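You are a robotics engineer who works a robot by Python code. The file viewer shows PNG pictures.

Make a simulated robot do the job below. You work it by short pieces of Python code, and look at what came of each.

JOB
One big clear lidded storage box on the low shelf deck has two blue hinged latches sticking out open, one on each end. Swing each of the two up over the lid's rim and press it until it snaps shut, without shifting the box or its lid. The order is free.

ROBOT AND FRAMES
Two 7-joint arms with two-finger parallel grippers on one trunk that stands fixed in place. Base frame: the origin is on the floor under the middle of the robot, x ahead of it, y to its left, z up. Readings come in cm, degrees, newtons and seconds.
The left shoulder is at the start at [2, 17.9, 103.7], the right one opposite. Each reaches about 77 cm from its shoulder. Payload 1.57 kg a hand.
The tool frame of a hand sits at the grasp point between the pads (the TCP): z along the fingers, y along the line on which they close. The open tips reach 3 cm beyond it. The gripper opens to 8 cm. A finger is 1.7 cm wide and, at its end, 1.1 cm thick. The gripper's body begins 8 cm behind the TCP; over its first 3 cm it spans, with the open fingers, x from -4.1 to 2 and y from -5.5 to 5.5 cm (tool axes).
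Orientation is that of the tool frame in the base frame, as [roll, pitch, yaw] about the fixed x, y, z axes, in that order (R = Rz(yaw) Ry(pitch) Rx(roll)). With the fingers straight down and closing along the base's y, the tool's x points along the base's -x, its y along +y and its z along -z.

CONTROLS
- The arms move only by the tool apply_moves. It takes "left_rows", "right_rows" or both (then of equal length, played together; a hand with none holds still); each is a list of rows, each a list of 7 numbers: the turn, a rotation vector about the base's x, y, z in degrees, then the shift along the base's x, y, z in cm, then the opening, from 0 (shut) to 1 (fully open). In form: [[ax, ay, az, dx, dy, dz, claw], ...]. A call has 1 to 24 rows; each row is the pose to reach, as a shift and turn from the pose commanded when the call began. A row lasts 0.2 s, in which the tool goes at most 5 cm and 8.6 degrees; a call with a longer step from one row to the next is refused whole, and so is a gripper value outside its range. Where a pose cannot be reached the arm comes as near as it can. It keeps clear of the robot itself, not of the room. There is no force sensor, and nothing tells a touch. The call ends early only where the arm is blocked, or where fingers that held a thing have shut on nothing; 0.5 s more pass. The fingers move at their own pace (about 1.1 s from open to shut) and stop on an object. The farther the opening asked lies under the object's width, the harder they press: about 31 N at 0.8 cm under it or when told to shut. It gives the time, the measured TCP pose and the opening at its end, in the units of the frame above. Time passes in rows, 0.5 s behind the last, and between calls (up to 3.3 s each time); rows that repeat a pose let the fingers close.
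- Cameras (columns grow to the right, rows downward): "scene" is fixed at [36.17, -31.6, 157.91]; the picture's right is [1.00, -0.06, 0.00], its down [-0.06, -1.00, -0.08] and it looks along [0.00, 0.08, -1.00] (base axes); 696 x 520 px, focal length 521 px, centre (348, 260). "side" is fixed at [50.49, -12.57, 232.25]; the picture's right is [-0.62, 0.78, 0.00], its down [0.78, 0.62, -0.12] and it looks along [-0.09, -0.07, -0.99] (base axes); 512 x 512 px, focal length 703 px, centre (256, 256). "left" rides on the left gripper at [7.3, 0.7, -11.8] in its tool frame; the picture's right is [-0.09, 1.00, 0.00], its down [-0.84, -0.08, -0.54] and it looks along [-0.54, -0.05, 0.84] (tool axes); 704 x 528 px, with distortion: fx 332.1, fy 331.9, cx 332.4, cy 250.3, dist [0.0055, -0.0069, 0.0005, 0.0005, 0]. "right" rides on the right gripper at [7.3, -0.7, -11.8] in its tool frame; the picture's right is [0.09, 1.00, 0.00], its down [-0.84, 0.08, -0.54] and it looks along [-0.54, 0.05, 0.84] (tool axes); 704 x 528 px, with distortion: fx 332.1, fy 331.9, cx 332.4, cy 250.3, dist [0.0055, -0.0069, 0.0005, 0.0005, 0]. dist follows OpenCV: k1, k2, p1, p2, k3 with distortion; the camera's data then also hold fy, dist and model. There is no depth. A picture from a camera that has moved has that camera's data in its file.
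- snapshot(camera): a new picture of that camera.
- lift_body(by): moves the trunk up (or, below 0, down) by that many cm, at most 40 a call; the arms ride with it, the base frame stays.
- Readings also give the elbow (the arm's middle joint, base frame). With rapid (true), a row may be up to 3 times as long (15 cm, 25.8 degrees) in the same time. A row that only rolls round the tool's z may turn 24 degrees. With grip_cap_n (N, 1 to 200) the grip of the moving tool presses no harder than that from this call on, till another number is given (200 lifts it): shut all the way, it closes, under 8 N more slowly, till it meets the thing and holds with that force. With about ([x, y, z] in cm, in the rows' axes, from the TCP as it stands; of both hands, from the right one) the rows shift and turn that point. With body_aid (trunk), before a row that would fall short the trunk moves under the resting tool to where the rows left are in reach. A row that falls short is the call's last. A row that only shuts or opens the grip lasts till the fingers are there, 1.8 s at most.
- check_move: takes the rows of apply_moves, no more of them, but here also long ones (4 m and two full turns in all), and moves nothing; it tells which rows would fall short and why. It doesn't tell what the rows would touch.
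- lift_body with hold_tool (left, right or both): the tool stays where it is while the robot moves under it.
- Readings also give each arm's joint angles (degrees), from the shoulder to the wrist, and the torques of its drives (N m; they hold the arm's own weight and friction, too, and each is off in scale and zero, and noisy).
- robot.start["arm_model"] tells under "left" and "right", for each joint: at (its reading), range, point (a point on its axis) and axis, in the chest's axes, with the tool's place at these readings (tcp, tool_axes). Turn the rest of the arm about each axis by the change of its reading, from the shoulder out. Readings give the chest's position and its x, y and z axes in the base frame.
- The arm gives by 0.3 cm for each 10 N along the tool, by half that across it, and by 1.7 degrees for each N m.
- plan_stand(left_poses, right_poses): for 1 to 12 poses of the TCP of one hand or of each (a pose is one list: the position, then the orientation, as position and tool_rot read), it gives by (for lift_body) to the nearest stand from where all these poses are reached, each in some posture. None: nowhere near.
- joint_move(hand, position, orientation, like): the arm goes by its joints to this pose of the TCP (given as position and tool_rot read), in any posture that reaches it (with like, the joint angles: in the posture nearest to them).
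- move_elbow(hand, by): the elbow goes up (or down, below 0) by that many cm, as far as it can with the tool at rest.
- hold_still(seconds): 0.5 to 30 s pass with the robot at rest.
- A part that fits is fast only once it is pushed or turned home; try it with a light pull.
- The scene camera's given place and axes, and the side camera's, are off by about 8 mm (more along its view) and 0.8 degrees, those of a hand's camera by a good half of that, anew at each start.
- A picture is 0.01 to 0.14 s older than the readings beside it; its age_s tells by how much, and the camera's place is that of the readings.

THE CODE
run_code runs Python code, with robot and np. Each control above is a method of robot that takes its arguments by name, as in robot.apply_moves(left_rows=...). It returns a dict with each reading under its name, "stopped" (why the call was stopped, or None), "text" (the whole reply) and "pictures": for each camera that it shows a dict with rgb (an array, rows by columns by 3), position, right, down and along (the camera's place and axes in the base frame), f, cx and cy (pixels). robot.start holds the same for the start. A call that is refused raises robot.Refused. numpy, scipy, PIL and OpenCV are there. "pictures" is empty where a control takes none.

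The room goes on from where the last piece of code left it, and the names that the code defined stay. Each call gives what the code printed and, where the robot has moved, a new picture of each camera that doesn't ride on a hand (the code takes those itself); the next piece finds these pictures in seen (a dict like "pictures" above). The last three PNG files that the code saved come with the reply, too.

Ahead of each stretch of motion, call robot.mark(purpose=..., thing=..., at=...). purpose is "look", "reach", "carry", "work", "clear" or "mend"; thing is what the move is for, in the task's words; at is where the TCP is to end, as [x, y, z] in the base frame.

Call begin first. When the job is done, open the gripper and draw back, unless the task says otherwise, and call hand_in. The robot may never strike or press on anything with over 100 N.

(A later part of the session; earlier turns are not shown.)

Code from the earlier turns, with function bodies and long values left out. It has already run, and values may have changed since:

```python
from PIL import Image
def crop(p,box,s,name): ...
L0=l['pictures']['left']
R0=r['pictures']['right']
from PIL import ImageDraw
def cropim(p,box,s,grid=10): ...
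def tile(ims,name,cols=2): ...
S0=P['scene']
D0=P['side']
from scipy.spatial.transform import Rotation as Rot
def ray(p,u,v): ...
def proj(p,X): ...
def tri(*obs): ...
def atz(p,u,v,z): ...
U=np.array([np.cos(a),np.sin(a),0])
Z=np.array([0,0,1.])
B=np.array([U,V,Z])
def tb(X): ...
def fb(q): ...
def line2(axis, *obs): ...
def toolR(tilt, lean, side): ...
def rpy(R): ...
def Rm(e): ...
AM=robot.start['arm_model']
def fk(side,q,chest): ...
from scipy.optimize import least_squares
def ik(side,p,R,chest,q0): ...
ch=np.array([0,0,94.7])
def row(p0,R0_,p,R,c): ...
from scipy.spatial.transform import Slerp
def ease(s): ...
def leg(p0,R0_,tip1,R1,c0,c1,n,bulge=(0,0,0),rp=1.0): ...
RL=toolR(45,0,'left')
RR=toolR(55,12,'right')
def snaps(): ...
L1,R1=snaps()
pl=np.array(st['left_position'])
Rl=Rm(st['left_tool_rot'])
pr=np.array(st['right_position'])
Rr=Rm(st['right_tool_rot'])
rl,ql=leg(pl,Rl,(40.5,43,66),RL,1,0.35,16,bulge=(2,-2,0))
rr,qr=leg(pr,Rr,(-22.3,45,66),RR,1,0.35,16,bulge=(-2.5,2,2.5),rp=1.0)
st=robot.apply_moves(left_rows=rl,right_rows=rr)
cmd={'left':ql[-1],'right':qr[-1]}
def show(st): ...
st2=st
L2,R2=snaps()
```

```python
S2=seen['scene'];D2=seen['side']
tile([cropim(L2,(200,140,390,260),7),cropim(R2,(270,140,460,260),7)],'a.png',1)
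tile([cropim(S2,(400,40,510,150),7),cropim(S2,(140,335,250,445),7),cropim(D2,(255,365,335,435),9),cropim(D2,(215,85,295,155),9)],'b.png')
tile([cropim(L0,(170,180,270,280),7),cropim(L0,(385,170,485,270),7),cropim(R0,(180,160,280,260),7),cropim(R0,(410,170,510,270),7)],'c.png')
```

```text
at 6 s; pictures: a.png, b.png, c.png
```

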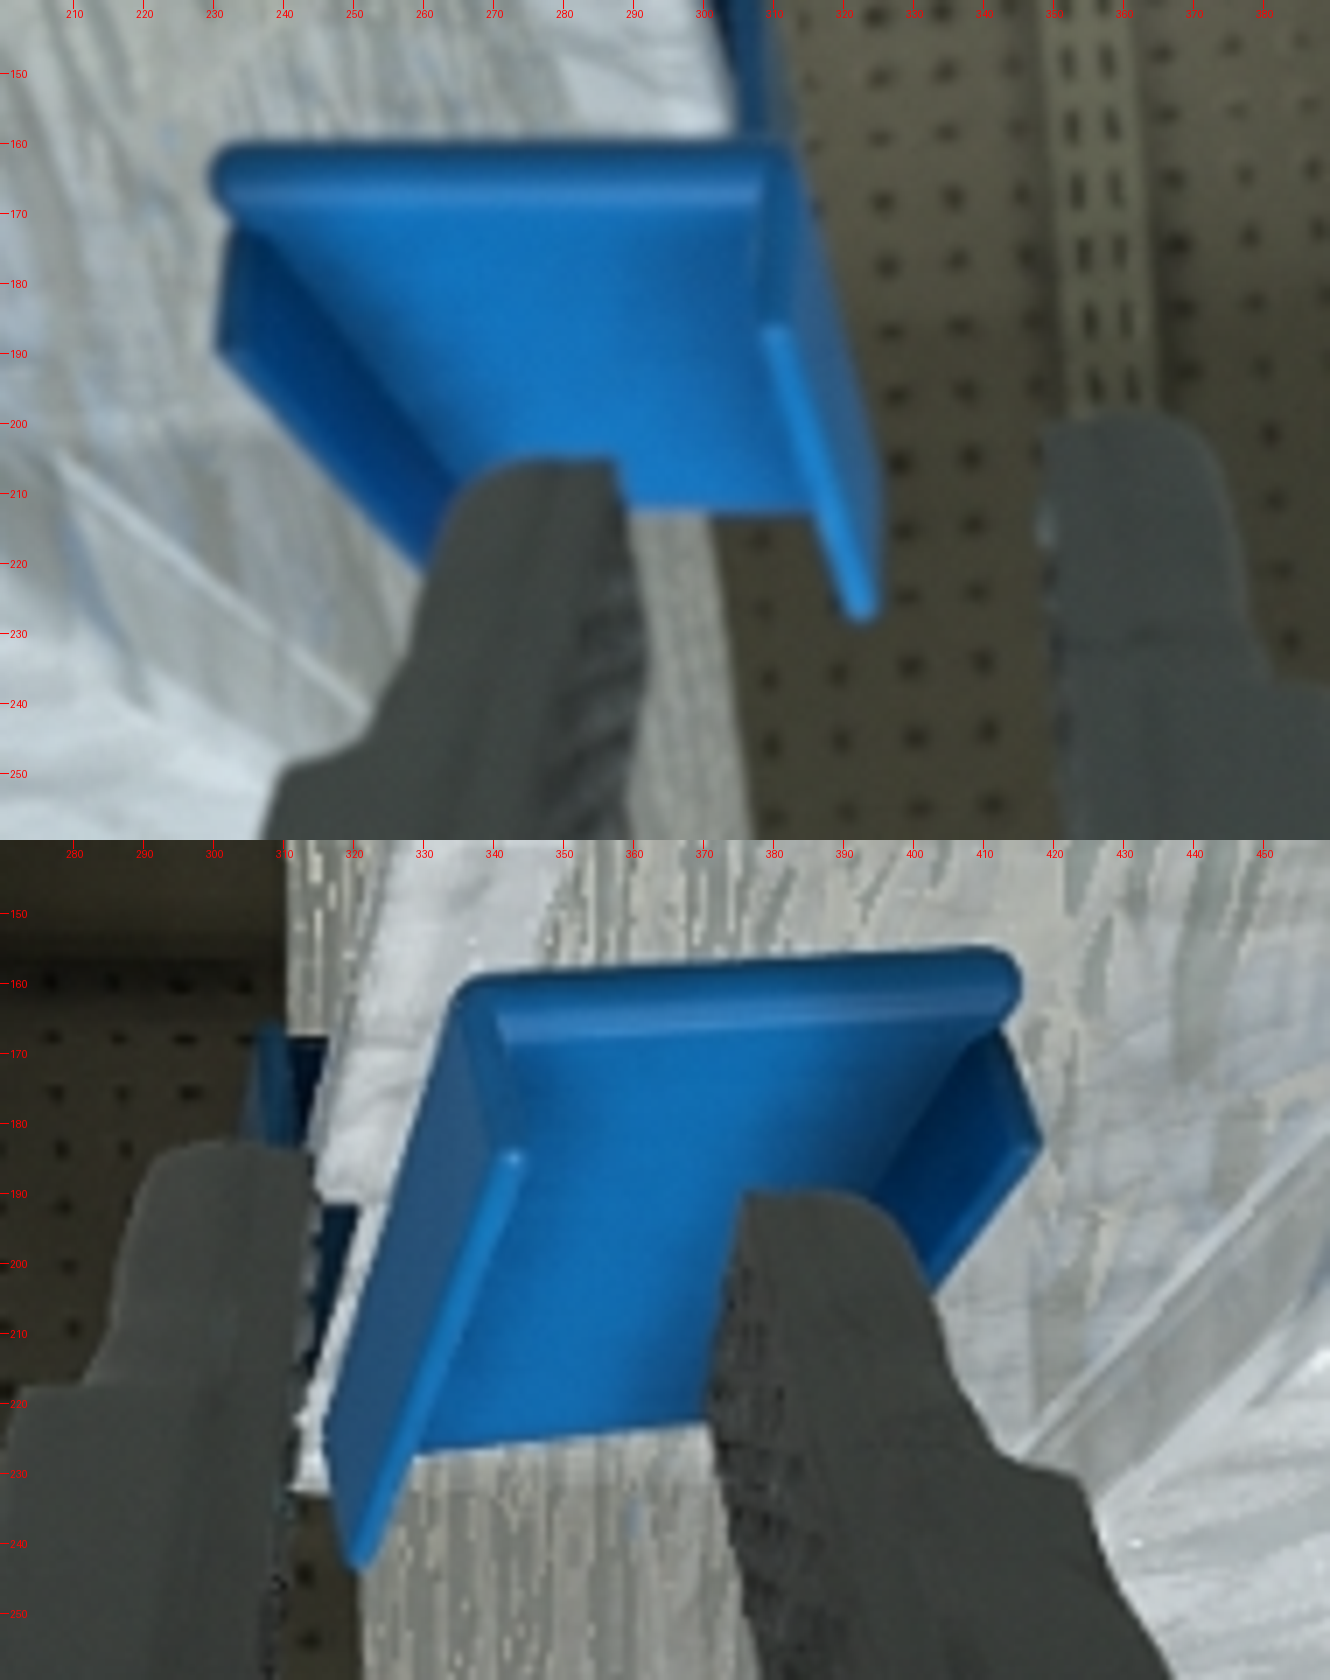

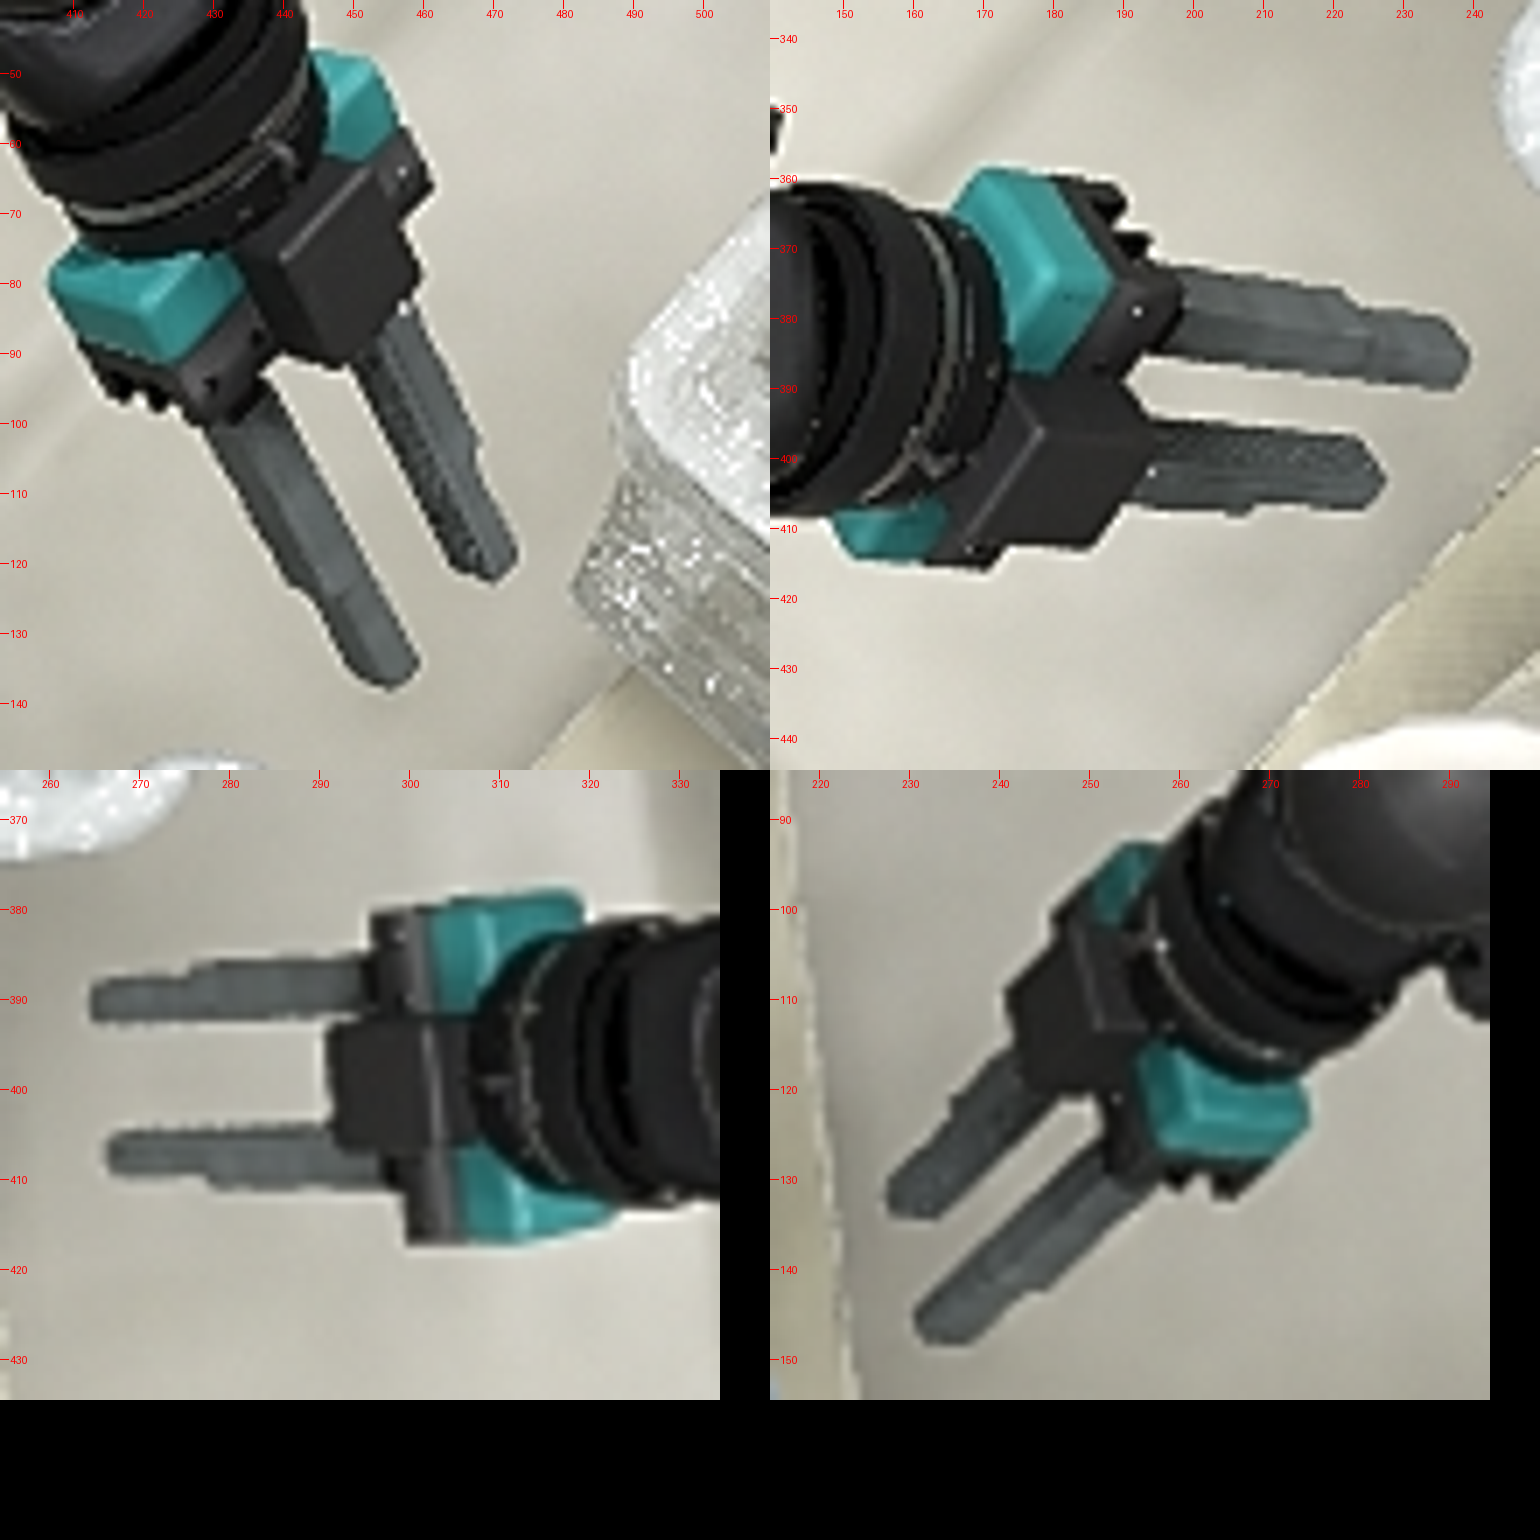

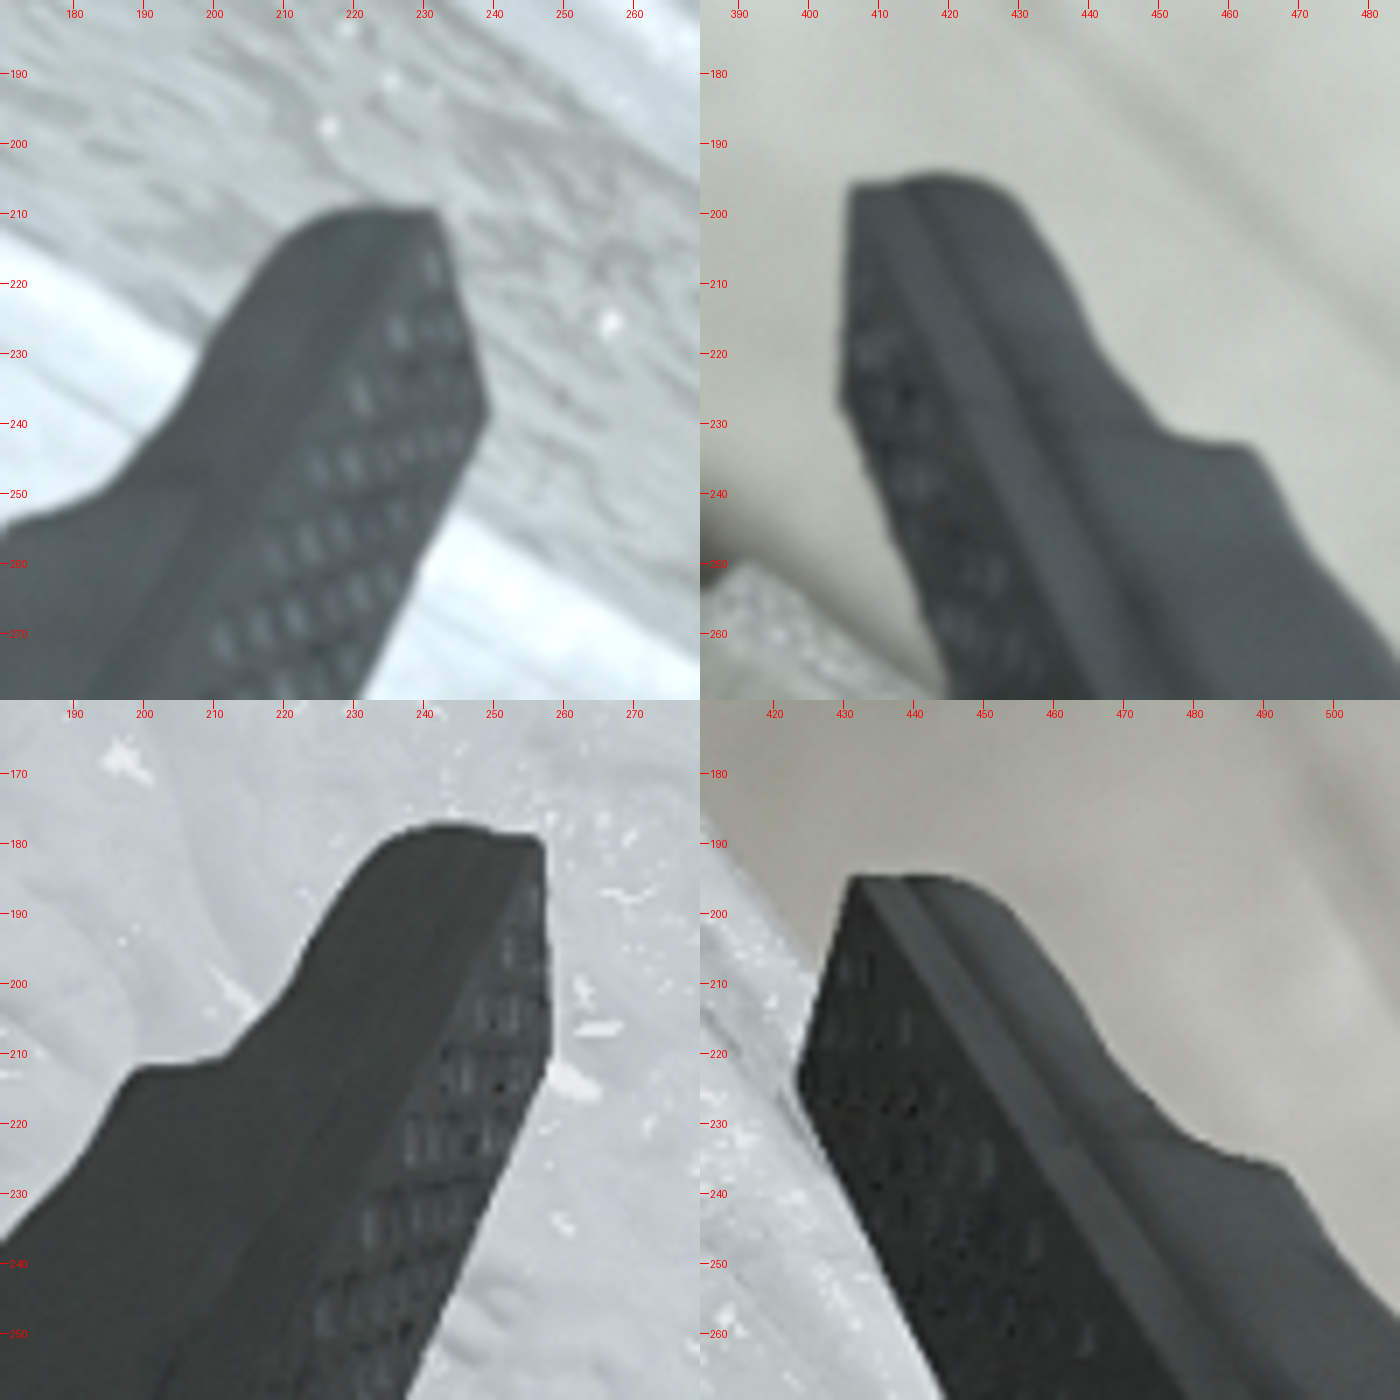

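```python
def adj(p,e):
    C=np.array([p['right'],p['down'],p['along']]).T;C2=C@Rot.from_rotvec(np.radians(e[3:])).as_matrix()
    q=dict(p);q['position']=p['position']+C@e[:3];q['right'],q['down'],q['along']=C2.T;return q
def tp(st,s,x): return np.array(st[s+'_position'])+Rm(st[s+'_tool_rot'])@np.array(x)
st0=robot.start
def lp(g,side,a_,b_,w):
    u0,v0,yaw,hs,hz,Lp,lip,W,anL,anR=g;sg=1 if side=='L' else -1;an=np.radians(anL if side=='L' else anR)
    o=hs+a_*Lp*np.cos(an)-b_*lip*np.sin(an);z=hz+a_*Lp*np.sin(an)+b_*lip*np.cos(an)
    y=np.radians(yaw);du,dv=sg*o,w*W/2
    return fb([u0+du*np.cos(y)-dv*np.sin(y),v0+du*np.sin(y)+dv*np.cos(y),z])
lobs=[(L2,2,'L',0,0,-1,234.5,165),(L2,2,'L',1,0,-1,310,164),(L2,2,'L',1,1,-1,310.3,187),(L2,2,'L',1,1,1,322.5,227.5),
(R2,3,'R',0,0,-1,410,160),(R2,3,'R',1,0,-1,338,163.5),(R2,3,'R',1,1,-1,343,185),(R2,3,'R',1,1,1,320.7,243),
(R0,3,'R',1,1,-1,121,8),(R0,3,'R',1,1,1,70,82),(L0,2,'L',1,1,-1,307,334),(L0,2,'L',1,1,1,275,362.5),
(S0,0,'R',1,1,-1,261,401.3),(S0,0,'R',1,1,1,299.3,437.3),(S0,0,'L',1,1,-1,477.8,161),(S0,0,'L',1,1,1,516,195.3),
(D0,1,'R',1,1,-1,213.5,152.3),(D0,1,'L',1,1,-1,241,395.7),(D0,1,'L',1,1,1,201,400.3)]
fobs=[(L0,2,st0,'left',1,-4,232,209.5),(L0,2,st0,'left',-1,-4,239.5,238.5),(L0,2,st0,'left',1,4,405.7,195.7),(L0,2,st0,'left',-1,4,404.3,227),
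(R0,3,st0,'right',1,-4,257,179),(R0,3,st0,'right',-1,-4,258.3,210.5),(R0,3,st0,'right',1,4,431,194.5),(R0,3,st0,'right',-1,4,423,224.5),
(L2,2,st2,'left',1,-1.35,287,205),(L2,2,st2,'left',1,1.35,348,200),(R2,3,st2,'right',1,-1.37,314,184),(R2,3,st2,'right',1,1.37,375.5,189.7),
(S2,0,st2,'left',-1,0,463.9,128.6),(S2,0,st2,'right',-1,0,232,396.8),(D2,1,st2,'left',-1,0,265.6,398.8),(D2,1,st2,'right',-1,0,229.5,140)]
def res(x):
    E=x[:24].reshape(4,6);g=x[24:34];fx,fz=x[34:36];r=[]
    for p,c,s,a_,b_,w,u,v in lobs: r+=list((proj(adj(p,E[c]),lp(g,s,a_,b_,w))-[u,v])/(1.5 if c>1 else .8))
    for p,c,s_,h,sx,y,u,v in fobs: r+=list((proj(adj(p,E[c]),tp(s_,h,[sx*fx,y,fz]))-[u,v])/(2 if c>1 else 1))
    r+=list((E[:2]/[.8,.8,1.2,.8,.8,.8]).ravel())+list((E[2:]/[.4,.4,.5,.45,.45,.45]).ravel())+[(fx-.85)/.1,(fz-3)/.15]
    return np.array(r)
x0=np.r_[np.zeros(24),9,53,0,25,62,4.5,1.5,9.5,0,0,.85,3]
s=least_squares(res,x0);E=s.x[:24].reshape(4,6);g=s.x[24:34]
np.set_printoptions(suppress=True,linewidth=150)
print(E.round(2),g.round(2),s.x[34:]);print(s.fun[:70].round(1))
print(np.sqrt(np.diag(np.linalg.inv(s.jac.T@s.jac)))[24:34].round(2))
for sd in 'LR': print(sd,[tb(lp(g,sd,*k)) for k in [(0,0,-1),(1,0,-1),(1,1,-1),(1,1,1)]])
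for p,s_,h in((L2,st2,'left'),(R2,st2,'right'),(L0,st0,'left'),(R0,st0,'right')): print((Rm(s_[h+'_tool_rot']).T@(p['position']-s_[h+'_position'])).round(2))
aS,aD=adj(S0,E[0]),adj(D0,E[1]);aL0,aL2,aR0,aR2=adj(L0,E[2]),adj(L2,E[2]),adj(R0,E[3]),adj(R2,E[3])
def atb(p,u,v,ax,val):
    o,d=ray(p,u,v);o=B@o;d=B@d;return (o+d*(val-o[ax])/d[ax]).round(2)
print('L rim low',line2(1,(aS,485,190),(aL2,230,223)),'L lid top edge',line2(1,(aS,485,190),(aL2,220,236)))
print('R rim low',line2(1,(aS,293,403),(aR2,440,201)),'R lid top',line2(1,(aS,293,403),(aR2,440,220)))
print('bin',line2(1,(aS,275,455),(aR2,238,210)))
print('front',line2(0,(aS,350,222),(aL2,40,182)),line2(0,(aS,350,222),(aR2,660,125)),line2(0,(aS,350,222),(aR2,660,146)))
print('bracket',atb(aL2,232,188.5,1,g[1]-g[7]/2),atb(aR2,416.5,183,1,g[1]-g[7]/2))
tile([cropim(L2,(130,170,340,320),6),cropim(R2,(300,200,510,350),6)],'a.png',1)
```

```text
[[ 0.38  0.21 -0.64 -0.42  0.32 -0.48]
 [-0.01 -0.07 -0.99  0.22 -0.04 -0.14]
 [ 0.59 -0.24  0.55 -0.02  0.51 -0.22]
 [-0.5   0.49  0.81  0.06 -0.3  -0.15]] [ 9.53 54.52 -0.61 24.83 59.37  5.45  1.77  9.62  4.44  4.27] [0.8350326  2.94738842]
[ 0.3  0.3  0.3  0.1 -0.4  0.4  0.1 -0.8  0.3 -0.1 -0.3 -0.2 -0.3  0.2  0.4 -0.1  0.  -0.3 -0.3  0.2  0.2  0.2  0.1  0.2 -0.2 -0.   0.4  0.  -0.3
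  0.4 -0.1 -0.2  0.2  0.4 -0.1 -0.1  0.   0.1 -0.3 -1.   0.2 -0.  -0.1 -1.2  0.  -0.7  0.8 -0.2  0.6  0.5 -0.1 -0.4 -0.4  0.3  0.9  1.2 -0.6  1.4
 -0.1  0.2 -1.   0.1  0.6 -0.4 -0.1  0.1  0.2  0.4 -0.3 -1. ]
[0.07 0.12 0.17 0.11 0.14 0.11 0.11 0.11 1.41 1.46]
L [array([34.31, 49.44, 59.37]), array([39.74, 49.39, 59.79]), array([39.6 , 49.39, 61.56]), array([39.71, 59.01, 61.56])]
R [array([-15.35,  49.97,  59.37]), array([-20.78,  50.03,  59.78]), array([-20.65,  50.03,  61.54]), array([-20.55,  59.65,  61.54])]
[  7.52   0.57 -11.69]
[  7.44  -0.56 -11.8 ]
[  7.2    0.52 -11.64]
[  7.49  -0.6  -11.97]
L rim low (array([35.33, 64.92]), array([0., 0.])) L lid top edge (array([35.02, 65.84]), array([-0.,  0.]))
R rim low (array([-16.2 ,  64.79]), array([ 0., -0.])) R lid top (array([-16.02,  65.61]), array([ 0., -0.]))
bin (array([-28.58,  52.68]), array([0., 0.]))
front (array([39.81, 64.48]), array([-0.,  0.])) (array([39.86, 65.02]), array([0., 0.])) (array([39.96, 66.06]), array([-0.,  0.]))
bracket [34.   49.71 61.01] [-15.47  49.71  61.51]
at 6 s; pictures: a.png
```

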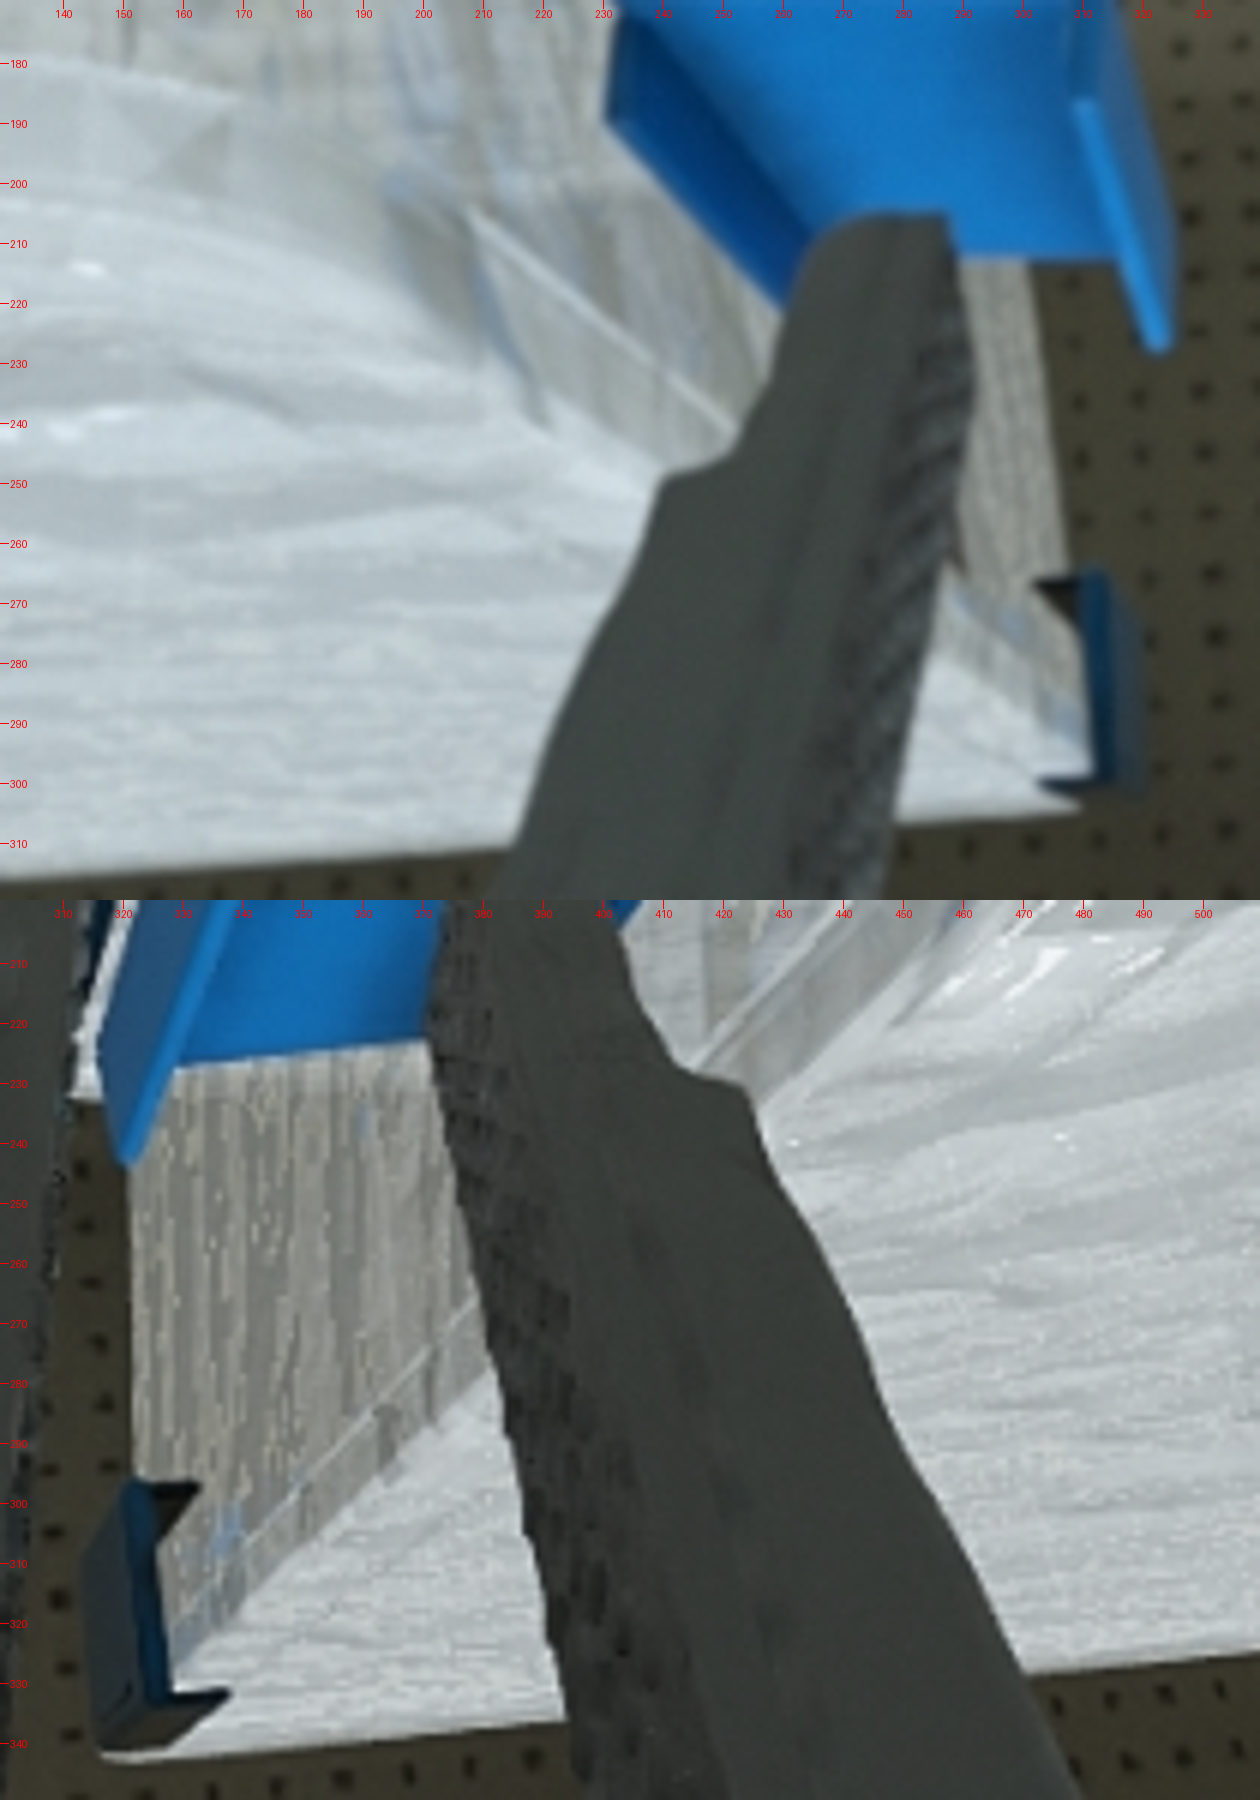

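```python
def res2(x):
    E=x[:24].reshape(4,6);g=x[24:34];r=list(res(x[:36]))
    r+=list((proj(adj(L2,E[2]),lp(g,'L',x[36],x[37],-1))-[232,188.8])/1.2)+list((proj(adj(R2,E[3]),lp(g,'R',x[36],x[37],-1))-[416.5,183])/1.2)
    return np.array(r)
s2=least_squares(res2,np.r_[s.x,0,1]);E=s2.x[:24].reshape(4,6);g=s2.x[24:34];print(E.round(2),g.round(2),s2.x[34:],s2.fun[-4:])
H={'left':tb(lp(g,'L',*s2.x[36:38],-1)),'right':tb(lp(g,'R',*s2.x[36:38],-1))};print(H)
aS,aD=adj(S0,E[0]),adj(D0,E[1]);aL0,aL2,aR0,aR2=adj(L0,E[2]),adj(L2,E[2]),adj(R0,E[3]),adj(R2,E[3])
def attool(p,s_,h,u,v,x):
    o,d=ray(p,u,v);R=Rm(s_[h+'_tool_rot']);o=R.T@(o-s_[h+'_position']);d=R.T@d;return (o+d*(x-o[0])/d[0]).round(2)
for uv in [(390,190.5),(398,195),(403,205),(406,217),(412,227),(423,230),(440,272),(485,360)]: print(attool(aR2,st2,'right',*uv,.85)-[0,1.37,0])
print('body',attool(aR2,st2,'right',130,362,2),attool(aR2,st2,'right',600,389,2))
print('bin',line2(1,(aS,275,455),(aR2,238,210),(aR0,30,53)))
ARM=s2.x[37]*g[6]+0.27;LEN=g[5]*(1-s2.x[36])+0.2;print(ARM,LEN)
# finger cloud and latch angle model
zs=np.arange(-5,3.01,.1);th=np.interp(zs,[-5,.3,.6,1.2,2.5,2.85,3],[1.7,1.5,1.2,1.1,1.05,.85,.5])
W=2.7
def finger(side,p,R,inner=True):
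    inw=-U if side=='left' else U;sy=np.sign(R[:,1]@inw)*(1 if inner else -1)
    pts=np.array([[x,sy*(W/2+f*t),z] for z,t in zip(zs,th) for x in (-.85,-.4,0,.4,.85) for f in (0,1)])
    return (B@(p[:,None]+R@pts.T)).T
def latch_angle(side,p,R):
    q=finger(side,p,R)-H[side];q[:,0]*=1 if side=='left' else -1
    q=q[q[:,1]>0];r=np.hypot(q[:,0],q[:,2]);k=(r<np.hypot(ARM,LEN))&(r>ARM)
    if not k.any(): return None
    q=q[k];r=r[k];an=np.degrees(np.arctan2(q[:,2],q[:,0])+np.arcsin(ARM/r));i=an.argmax()
    return round(float(an[i]),1),round(float(np.sqrt(r[i]**2-ARM**2)),2),round(float(q[i,1]),1)
body=np.array([[x,y,z] for x in np.linspace(-2,2,5) for y in np.linspace(-4.4,4.4,9) for z in np.linspace(-12,-7.8,5)]+[[x,y,z] for x in(-1.3,1.3) for y in (-3.3,3.3) for z in (-8,-6.5)]+[[x,y,z] for x in(5.8,9.5) for y in (-2.4,2.4) for z in (-14,-10.5)])
def clear(p,R):
    q=(B@(p[:,None]+R@body.T)).T;d=np.abs(q[:,:2]-[9.5,54.5])-[25.8-2.5,14.9-2.5]
    dh=np.linalg.norm(np.maximum(d,0),axis=1)-2.5;dz=q[:,2]-66.4
    return round(float(np.where((dh>0)|(dz>0),np.hypot(np.maximum(dh,0),np.maximum(dz,0)),np.maximum(dh,dz)).min()),2)
def pose(side,o,dv,dz,tilt,lean):
    # back of the inner fingertip, relative to the near end of the hinge
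    R=toolR(tilt,lean,side);sg=1 if side=='left' else -1;sy=np.sign(R[:,1]@(-sg*U))
    return fb(H[side]+[sg*o,dv,dz])-R@[0,sy*(W/2+1.05),2.5],R
for k in [(4.2,.7,-4.1,35,0),(4.2,.7,-3.5,35,0),(4.7,.8,-1.5,36,1),(4.4,1,.3,37,3),(3.8,1.2,2,38,5),(3.4,1.5,3.2,40,6),(2.8,1.5,3.7,40,6),(2.2,1.5,3.8,40,6)]:
    p,R=pose('left',*k);print(k,latch_angle('left',p,R),clear(p,R),round(np.linalg.norm(p-21*R[:,2]-[2,17.9,94.7]),1))
```

```text
[[ 0.4   0.19 -0.64 -0.44  0.31 -0.54]
 [-0.01 -0.06 -0.97  0.23 -0.04 -0.19]
 [ 0.59 -0.25  0.58 -0.05  0.52 -0.25]
 [-0.51  0.5   0.8   0.08 -0.26 -0.22]] [ 9.54 54.52 -0.7  24.83 59.37  5.44  1.77  9.63  4.81  3.81] [ 0.83452924  2.94884505 -0.00006579  1.04826707] [ 0.47175205  0.44579757  0.46769638 -0.58932899]
{'left': array([34.16, 49.41, 61.23]), 'right': array([-15.23,  50.01,  61.23])}
[0.85 0.77 3.03]
[0.85 1.08 2.58]
[0.85 1.12 1.53]
[0.85 1.04 0.4 ]
[ 0.85  1.12 -0.41]
[ 0.85  1.5  -0.58]
[ 0.85  1.43 -3.21]
[ 0.85  1.56 -6.47]
body [ 2.   -3.74 -7.99] [ 2.    3.95 -7.91]
bin (array([-28.55,  52.76]), array([-0.01,  0.  ,  0.  ]))
2.1294550625676956 5.641641300751417
(4.2, 0.7, -4.1, 35, 0) (-5.0, 5.46, 0.0) 1.06 55.5
(4.2, 0.7, -3.5, 35, 0) (1.8, 4.07, 0.0) 1.06 55.3
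(4.7, 0.8, -1.5, 36, 1) (29.0, 4.11, 0.0) 1.75 55.1
(4.4, 1, 0.3, 37, 3) (51.5, 4.33, 0.1) 1.93 55.0
(3.8, 1.2, 2, 38, 5) (70.9, 4.95, 0.1) 2.37 54.9
(3.4, 1.5, 3.2, 40, 6) (78.5, 5.48, 0.0) 3.5 55.1
(2.8, 1.5, 3.7, 40, 6) (85.3, 5.64, 0.0) 3.76 54.6
(2.2, 1.5, 3.8, 40, 6) (91.5, 5.49, 0.0) 3.62 54.3
at 6 s; pictures: none, as the robot has not moved
```

```python
th=np.interp(zs,[-5,-.58,-.4,2.55,3],[1.55,1.5,1.12,1.08,.75])
def inv(side,p,R):
    sg=1 if side=='left' else -1;sy=np.sign(R[:,1]@(-sg*U));q=B@(p+R@[0,sy*(W/2+1.05),2.5])-H[side];return [sg*q[0],q[1],q[2]]
def bez(P_,s):
    P_=[np.array(x,float) for x in P_]
    while len(P_)>1: P_=[a*(1-s)+b*s for a,b in zip(P_,P_[1:])]
    return P_[0]
def mk(side,ks,c=0.35):
    ps=[pose(side,*k) for k in ks];cs=c if np.ndim(c) else [c]*len(ks)
    return [row(*cmd[side],p,R,cc) for (p,R),cc in zip(ps,cs)],ps
kl0=inv('left',*cmd['left'])+[45,0];kr0=inv('right',*cmd['right'])+[55,12];print(kl0,kr0)
KL=(4.1,.8,-4.1,35,0);KR=(4.2,.8,-4.3,38,4)
n=10
kl=[bez([kl0,(4.3,-5,-4.1,36,0),KL],ease(i/n)) for i in range(1,n+1)]
kr=[bez([kr0,(4.5,-4.5,-4.3,42,7),KR],ease(i/n)) for i in range(1,n+1)]
rl,ql=mk('left',kl);rr,qr=mk('right',kr)
for a_,b_,c_,d_ in zip(kl,ql,kr,qr): print(a_.round(1),latch_angle('left',*b_),clear(*b_),'|',c_.round(1),latch_angle('right',*d_),clear(*d_))
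fut=[(4.7,.8,-1.5,37,2),(3.8,1.2,2,39,5),(2,1.8,3.6,40,6)]
print(robot.check_move(left_rows=rl+mk('left',fut)[0],right_rows=rr+mk('right',fut)[0])['text'])
```

```text
[np.float64(3.940000000000005), np.float64(-6.763553390593273), np.float64(5.12355339059328), 45, 0] [np.float64(4.826401603647742), np.float64(-5.576728999595048), np.float64(5.579372891134618), 55, 12]
[ 4.  -6.7  4.6 44.5  0. ] None 7.33 | [ 4.8 -5.5  5.  54.3 11.7] None 8.56
[ 4.  -6.4  3.3 43.2  0. ] None 6.34 | [ 4.8 -5.3  3.6 52.4 11. ] None 7.33
[ 4.1 -5.8  1.6 41.5  0. ] None 5.06 | [ 4.7 -4.9  1.8 49.8  9.9] None 5.91
[ 4.1 -5.  -0.2 39.7  0. ] None 3.71 | [ 4.6 -4.3 -0.2 47.   8.7] None 4.73
[ 4.2 -4.  -1.8 38.   0. ] None 2.69 | [ 4.5 -3.4 -1.8 44.2  7.5] None 3.45
[ 4.2 -2.8 -3.  36.7  0. ] None 1.85 | [ 4.4 -2.4 -3.1 41.9  6.4] None 2.6
[ 4.2 -1.5 -3.7 35.8  0. ] None 1.28 | [ 4.3 -1.3 -3.8 40.1  5.4] None 2.24
[ 4.1 -0.4 -4.  35.3  0. ] (-14.4, 4.78, 0.0) 1.01 | [ 4.3 -0.3 -4.2 38.9  4.6] (-15.0, 4.97, 0.0) 2.03
[ 4.1  0.5 -4.1 35.1  0. ] (-6.9, 5.45, 0.1) 0.97 | [ 4.2  0.5 -4.3 38.2  4.2] (-8.9, 4.65, 0.0) 1.9
[ 4.1  0.8 -4.1 35.   0. ] (-4.5, 5.33, 0.1) 0.96 | [ 4.2  0.8 -4.3 38.   4. ] (-5.2, 5.58, 0.0) 1.85
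every row is in reach
at 6 s; pictures: scene, side
```

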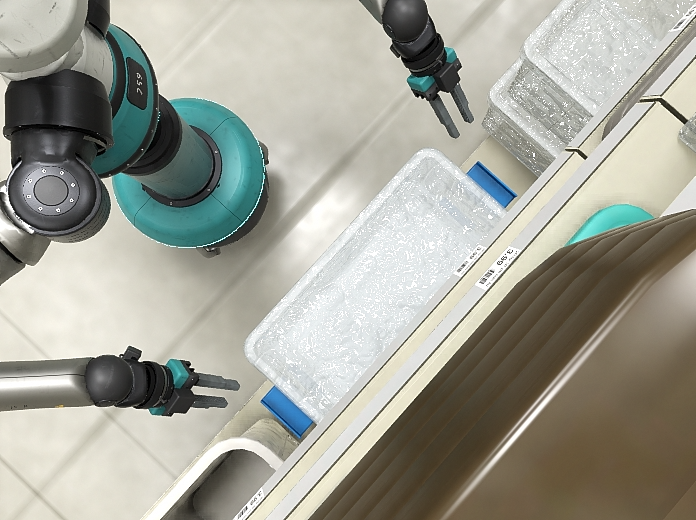

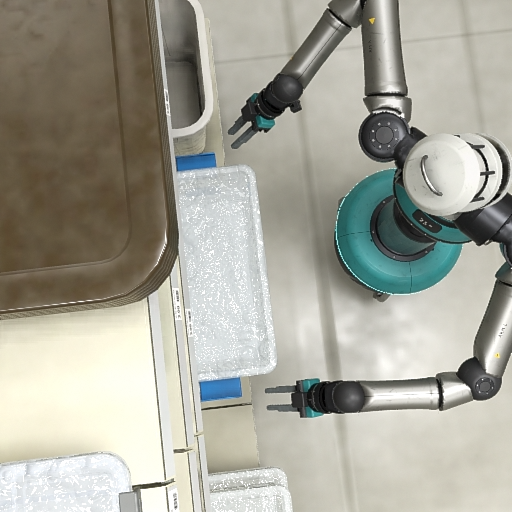

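```python
robot.mark(purpose='reach',thing='undersides of the two blue latches',at=list(ql[-1][0]))
st=robot.apply_moves(left_rows=rl,right_rows=rr);print(st['text'])
cmd={'left':ql[-1],'right':qr[-1]};show(st);st3=st
L3,R3=snaps()
def over(p,c,sd,name,box=(0,0,704,528),sc=2):
    im=cropim(p,box,sc,20);d=ImageDraw.Draw(im);q=adj(p,E[c])
    for w in(-1,1):
        for k in [(0,1.05),(0,0),(1,0),(1,1)]:
            x,y=(proj(q,lp(g,sd,*k,w))+.5-box[:2])*sc;d.ellipse([x-2,y-2,x+2,y+2],fill=(255,0,0))
    im.save(name)
over(L3,2,'L','a.png');over(R3,3,'R','b.png')
```

```text
clock: 9.6
left_position: [62.8, -5.75, 58.61]
left_tool_rot: [179.9, 54.5, 134.2]
left_width: 2.69
left_joint angles: [58.5, 1.4, -68.6, 30.0, 94.9, -23.8, -46.3]
left_joint torques: [10.01, -0.4, -0.01, 3.66, 0.39, 0.37, 0.11]
left_elbow: [27.3, 16.0, 80.27]
right_position: [18.58, -50.45, 58.23]
right_tool_rot: [176.0, 51.9, 134.5]
right_width: 2.73
right_joint angles: [47.8, 101.7, -123.0, 121.4, -33.7, -58.0, 150.1]
right_joint torques: [1.01, 9.83, 1.41, 0.77, -0.3, -0.37, 0.06]
right_elbow: [-1.46, -46.8, 96.12]
left joints allow a turn about the tool's z of: [130.0, -220.0]
right joints allow a turn about the tool's z of: [40.0, -330.0]
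trunk travel left (down, up): [0.0, 57.0]
chest position: [-0.11, 0.0, 94.75]
chest axes: [[1.0, 0.0, 0.0], [0.0, 1.0, 0.0], [0.0, 0.0, 1.0]]
left tip [40.77 50.55 56.87] cmd [40.66 50.62 56.84] roterr [ 0.5   0.06 -0.2 ] w 2.69 tq [10.01, -0.4, -0.01, 3.66, 0.39, 0.37, 0.11]
right tip [-21.88  51.37  56.38] cmd [-21.79  51.33  56.52] roterr [ 0.1  -0.    0.02] w 2.73 tq [1.01, 9.83, 1.41, 0.77, -0.3, -0.37, 0.06]
at 10 s; pictures: scene, side, a.png, b.png
```

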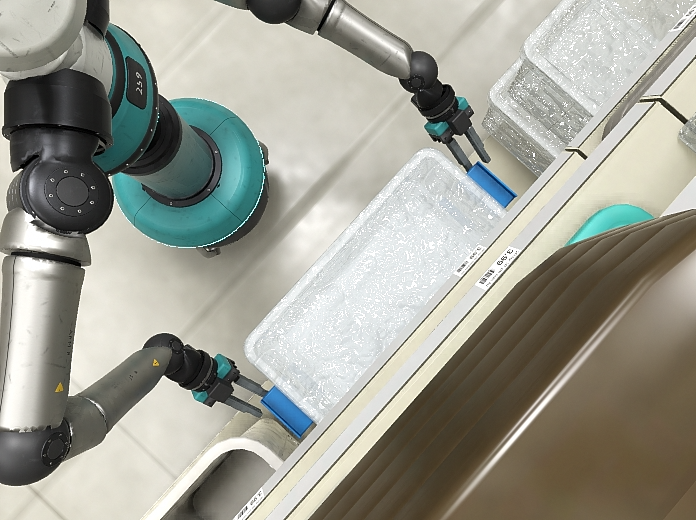

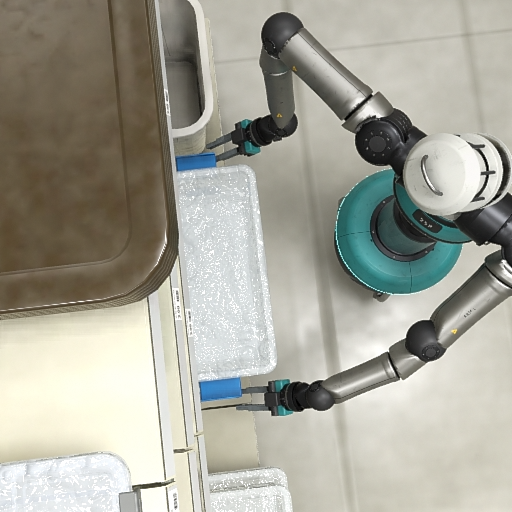

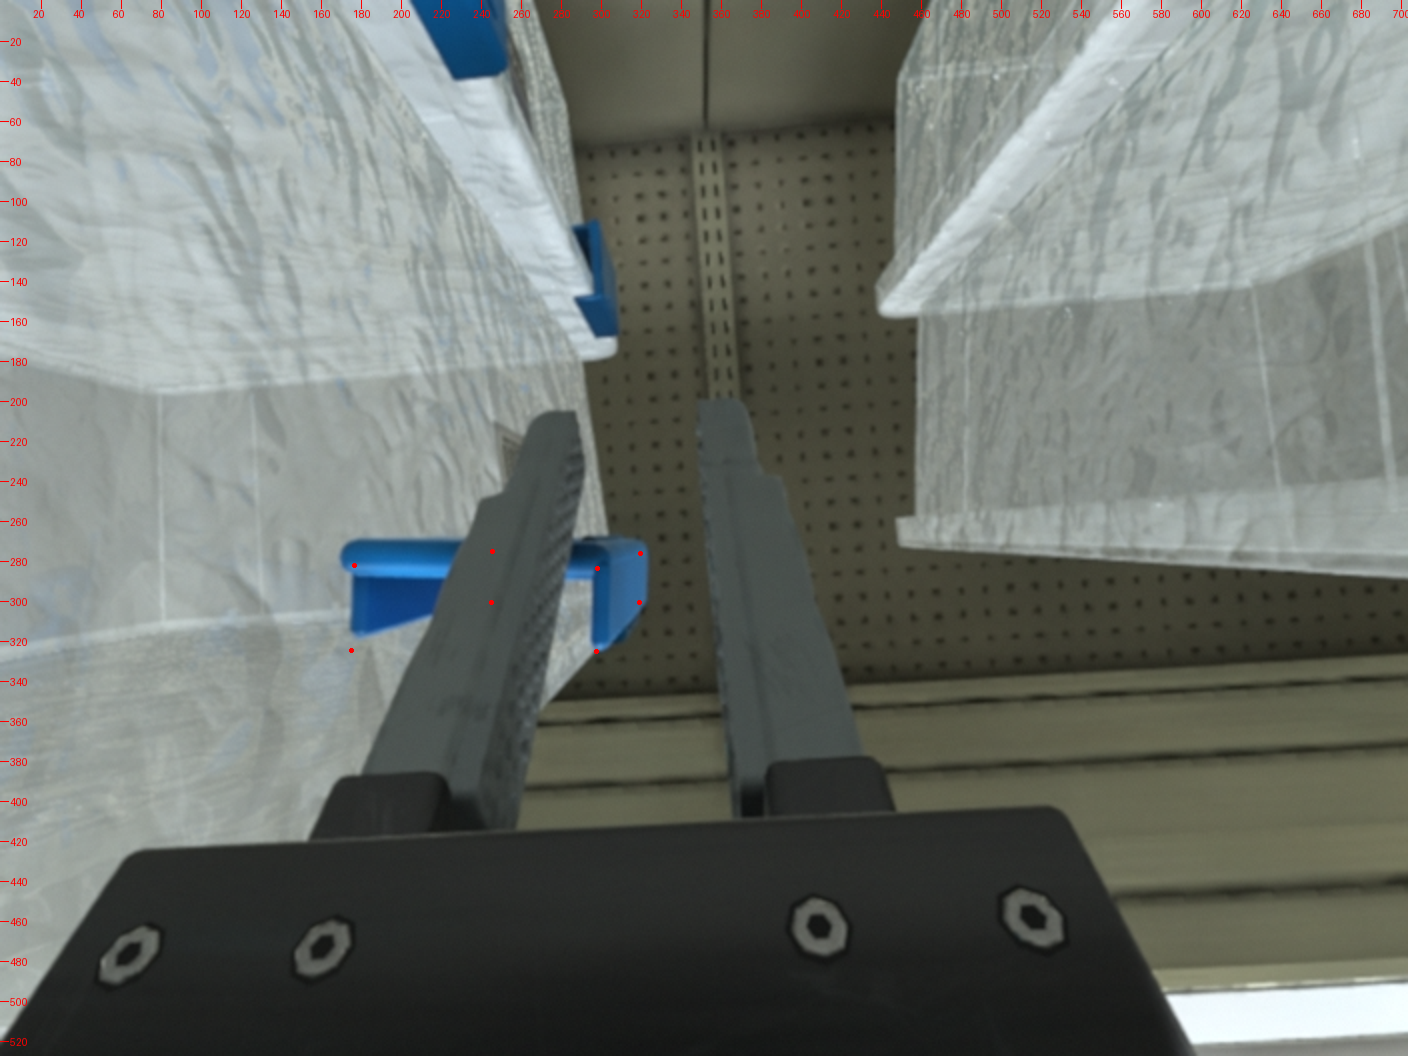

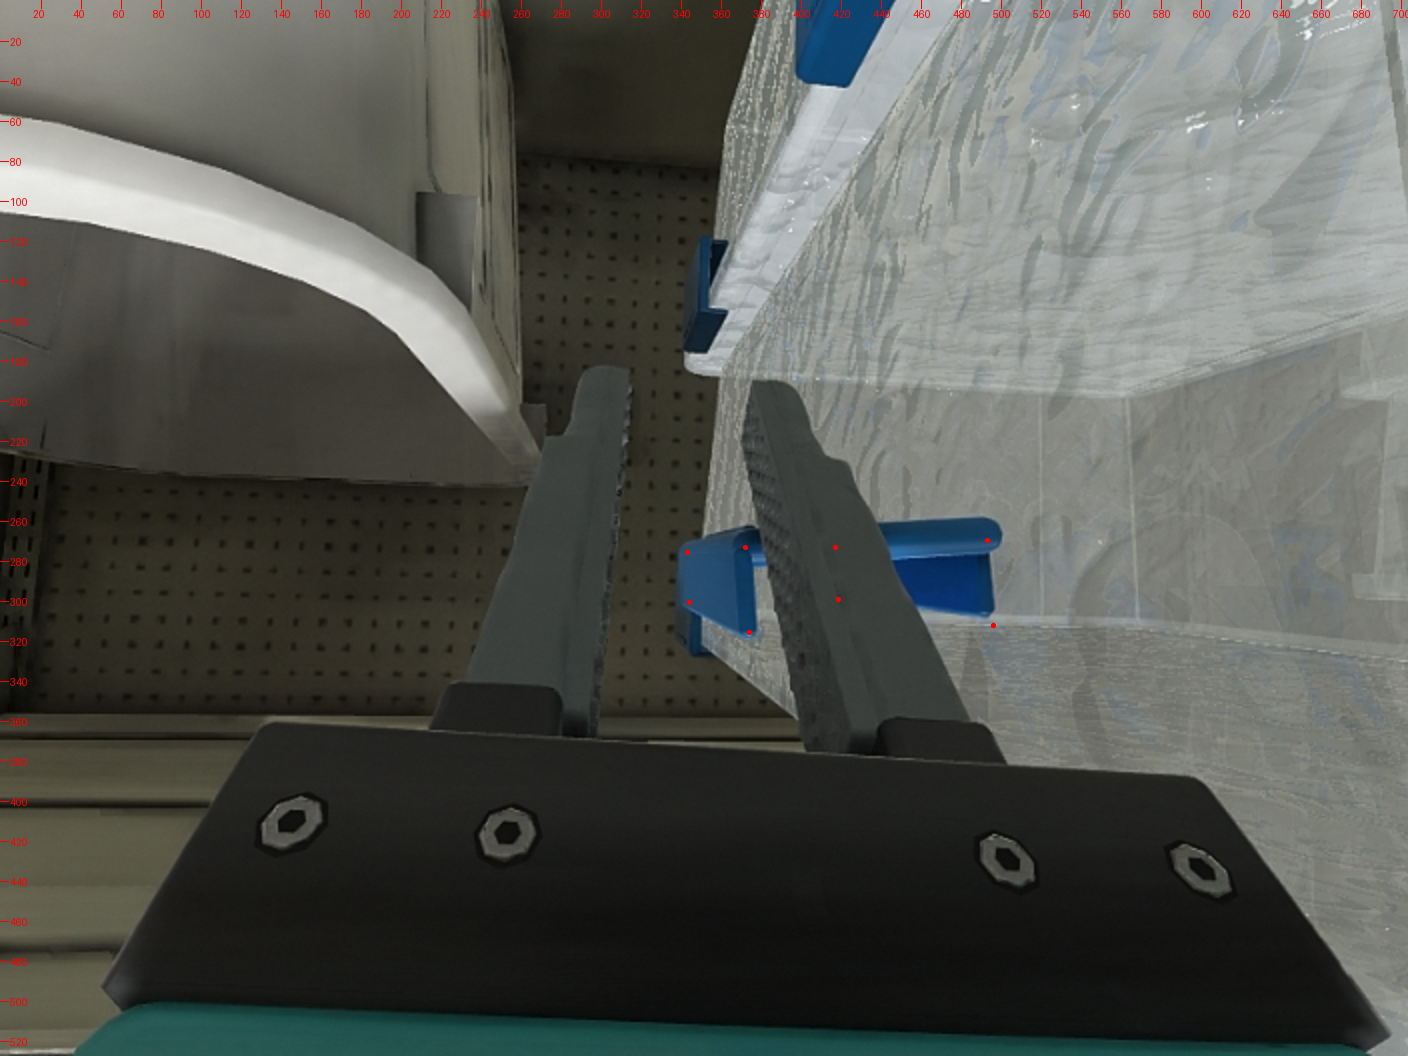

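```python
K2=(4.0,1.5,1.1,38,5)
n=9
kl=[bez([KL,(5.1,1.0,-1.4,35,1),K2],ease(i/n)) for i in range(1,n+1)]
kr=[bez([KR,(5.1,1.0,-1.5,38,4),K2],ease(i/n)) for i in range(1,n+1)]
rl,ql=mk('left',kl);rr,qr=mk('right',kr)
for a_,b_,c_,d_ in zip(kl,ql,kr,qr): print(a_.round(1),latch_angle('left',*b_),clear(*b_),'|',c_.round(1),latch_angle('right',*d_),clear(*d_))
t=robot.check_move(left_rows=rl,right_rows=rr)['text'];print(t)
if t.startswith('every'):
    robot.mark(purpose='work',thing='swing both blue latches up',at=list(ql[-1][0]))
    st=robot.apply_moves(left_rows=rl,right_rows=rr);print(st['text'])
    cmd={'left':ql[-1],'right':qr[-1]};show(st);st4=st
    L4,R4=snaps()
    over(L4,2,'L','a.png',(100,100,450,400),4);over(R4,3,'R','b.png',(250,100,600,400),4)
```

```text
[ 4.2  0.8 -3.9 35.   0.1] (-2.5, 5.32, 0.1) 1.04 | [ 4.3  0.8 -4.1 38.   4. ] (-3.2, 5.55, 0.1) 1.91
[ 4.3  0.9 -3.4 35.   0.3] (4.4, 4.12, 0.0) 1.23 | [ 4.4  0.9 -3.6 38.   4. ] (3.2, 4.35, 0.0) 2.05
[ 4.5  0.9 -2.7 35.2  0.7] (14.7, 4.04, 0.0) 1.47 | [ 4.5  0.9 -2.9 38.   4.1] (13.5, 4.22, 0.0) 2.2
[ 4.6  1.  -1.9 35.5  1.4] (26.0, 4.03, 0.0) 1.67 | [ 4.6  1.  -2.  38.   4.2] (25.1, 4.18, 0.0) 2.29
[ 4.6  1.1 -1.  36.   2.2] (37.7, 4.13, 0.0) 1.81 | [ 4.6  1.1 -1.1 38.   4.3] (37.1, 4.24, 0.0) 2.28
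[ 4.4  1.3 -0.2 36.6  3.1] (47.8, 4.34, 0.0) 1.87 | [ 4.4  1.3 -0.3 38.   4.5] (47.0, 4.39, 0.1) 2.2
[ 4.2  1.4  0.5 37.3  4. ] (55.3, 4.56, 0.1) 1.91 | [ 4.2  1.4  0.4 38.   4.8] (55.3, 4.62, 0.0) 2.04
[ 4.1  1.5  0.9 37.8  4.7] (60.5, 4.8, 0.0) 1.93 | [ 4.1  1.5  0.9 38.   4.9] (60.4, 4.81, 0.0) 1.99
[ 4.   1.5  1.1 38.   5. ] (62.2, 4.86, 0.1) 1.97 | [ 4.   1.5  1.1 38.   5. ] (62.2, 4.86, 0.1) 1.99
every row is in reach
clock: 11.6
left_position: [63.54, -6.41, 63.69]
left_tool_rot: [-175.2, 51.9, 134.2]
left_width: 2.69
left_joint angles: [64.9, 1.8, -67.8, 30.6, 95.1, -34.7, -42.8]
left_joint torques: [10.11, -0.09, 0.47, 3.13, 0.47, 0.25, 0.06]
left_elbow: [28.73, 16.08, 83.23]
right_position: [19.42, -50.95, 63.66]
right_tool_rot: [174.9, 51.8, 134.3]
right_width: 2.73
right_joint angles: [47.0, 113.5, -113.7, 129.1, -28.9, -49.7, 141.9]
right_joint torques: [-0.7, 9.94, 2.15, 0.2, -0.29, -0.31, 0.02]
right_elbow: [-5.51, -45.61, 100.33]
left joints allow a turn about the tool's z of: [130.0, -220.0]
right joints allow a turn about the tool's z of: [110.0, -360.0]
trunk travel left (down, up): [0.0, 57.0]
chest position: [-0.11, 0.0, 94.75]
chest axes: [[1.0, 0.0, 0.0], [0.0, 1.0, 0.0], [0.0, 0.0, 1.0]]
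left tip [40.58 51.44 61.85] cmd [40.51 51.47 61.89] roterr [ 0.1   0.12 -0.12] w 2.69 tq [10.11, -0.09, 0.47, 3.13, 0.47, 0.25, 0.06]
right tip [-21.58  52.31  61.81] cmd [-21.58  52.07  61.89] roterr [ 0.2   0.06 -0.1 ] w 2.73 tq [-0.7, 9.94, 2.15, 0.2, -0.29, -0.31, 0.02]
at 12 s; pictures: scene, side, a.png, b.png
```

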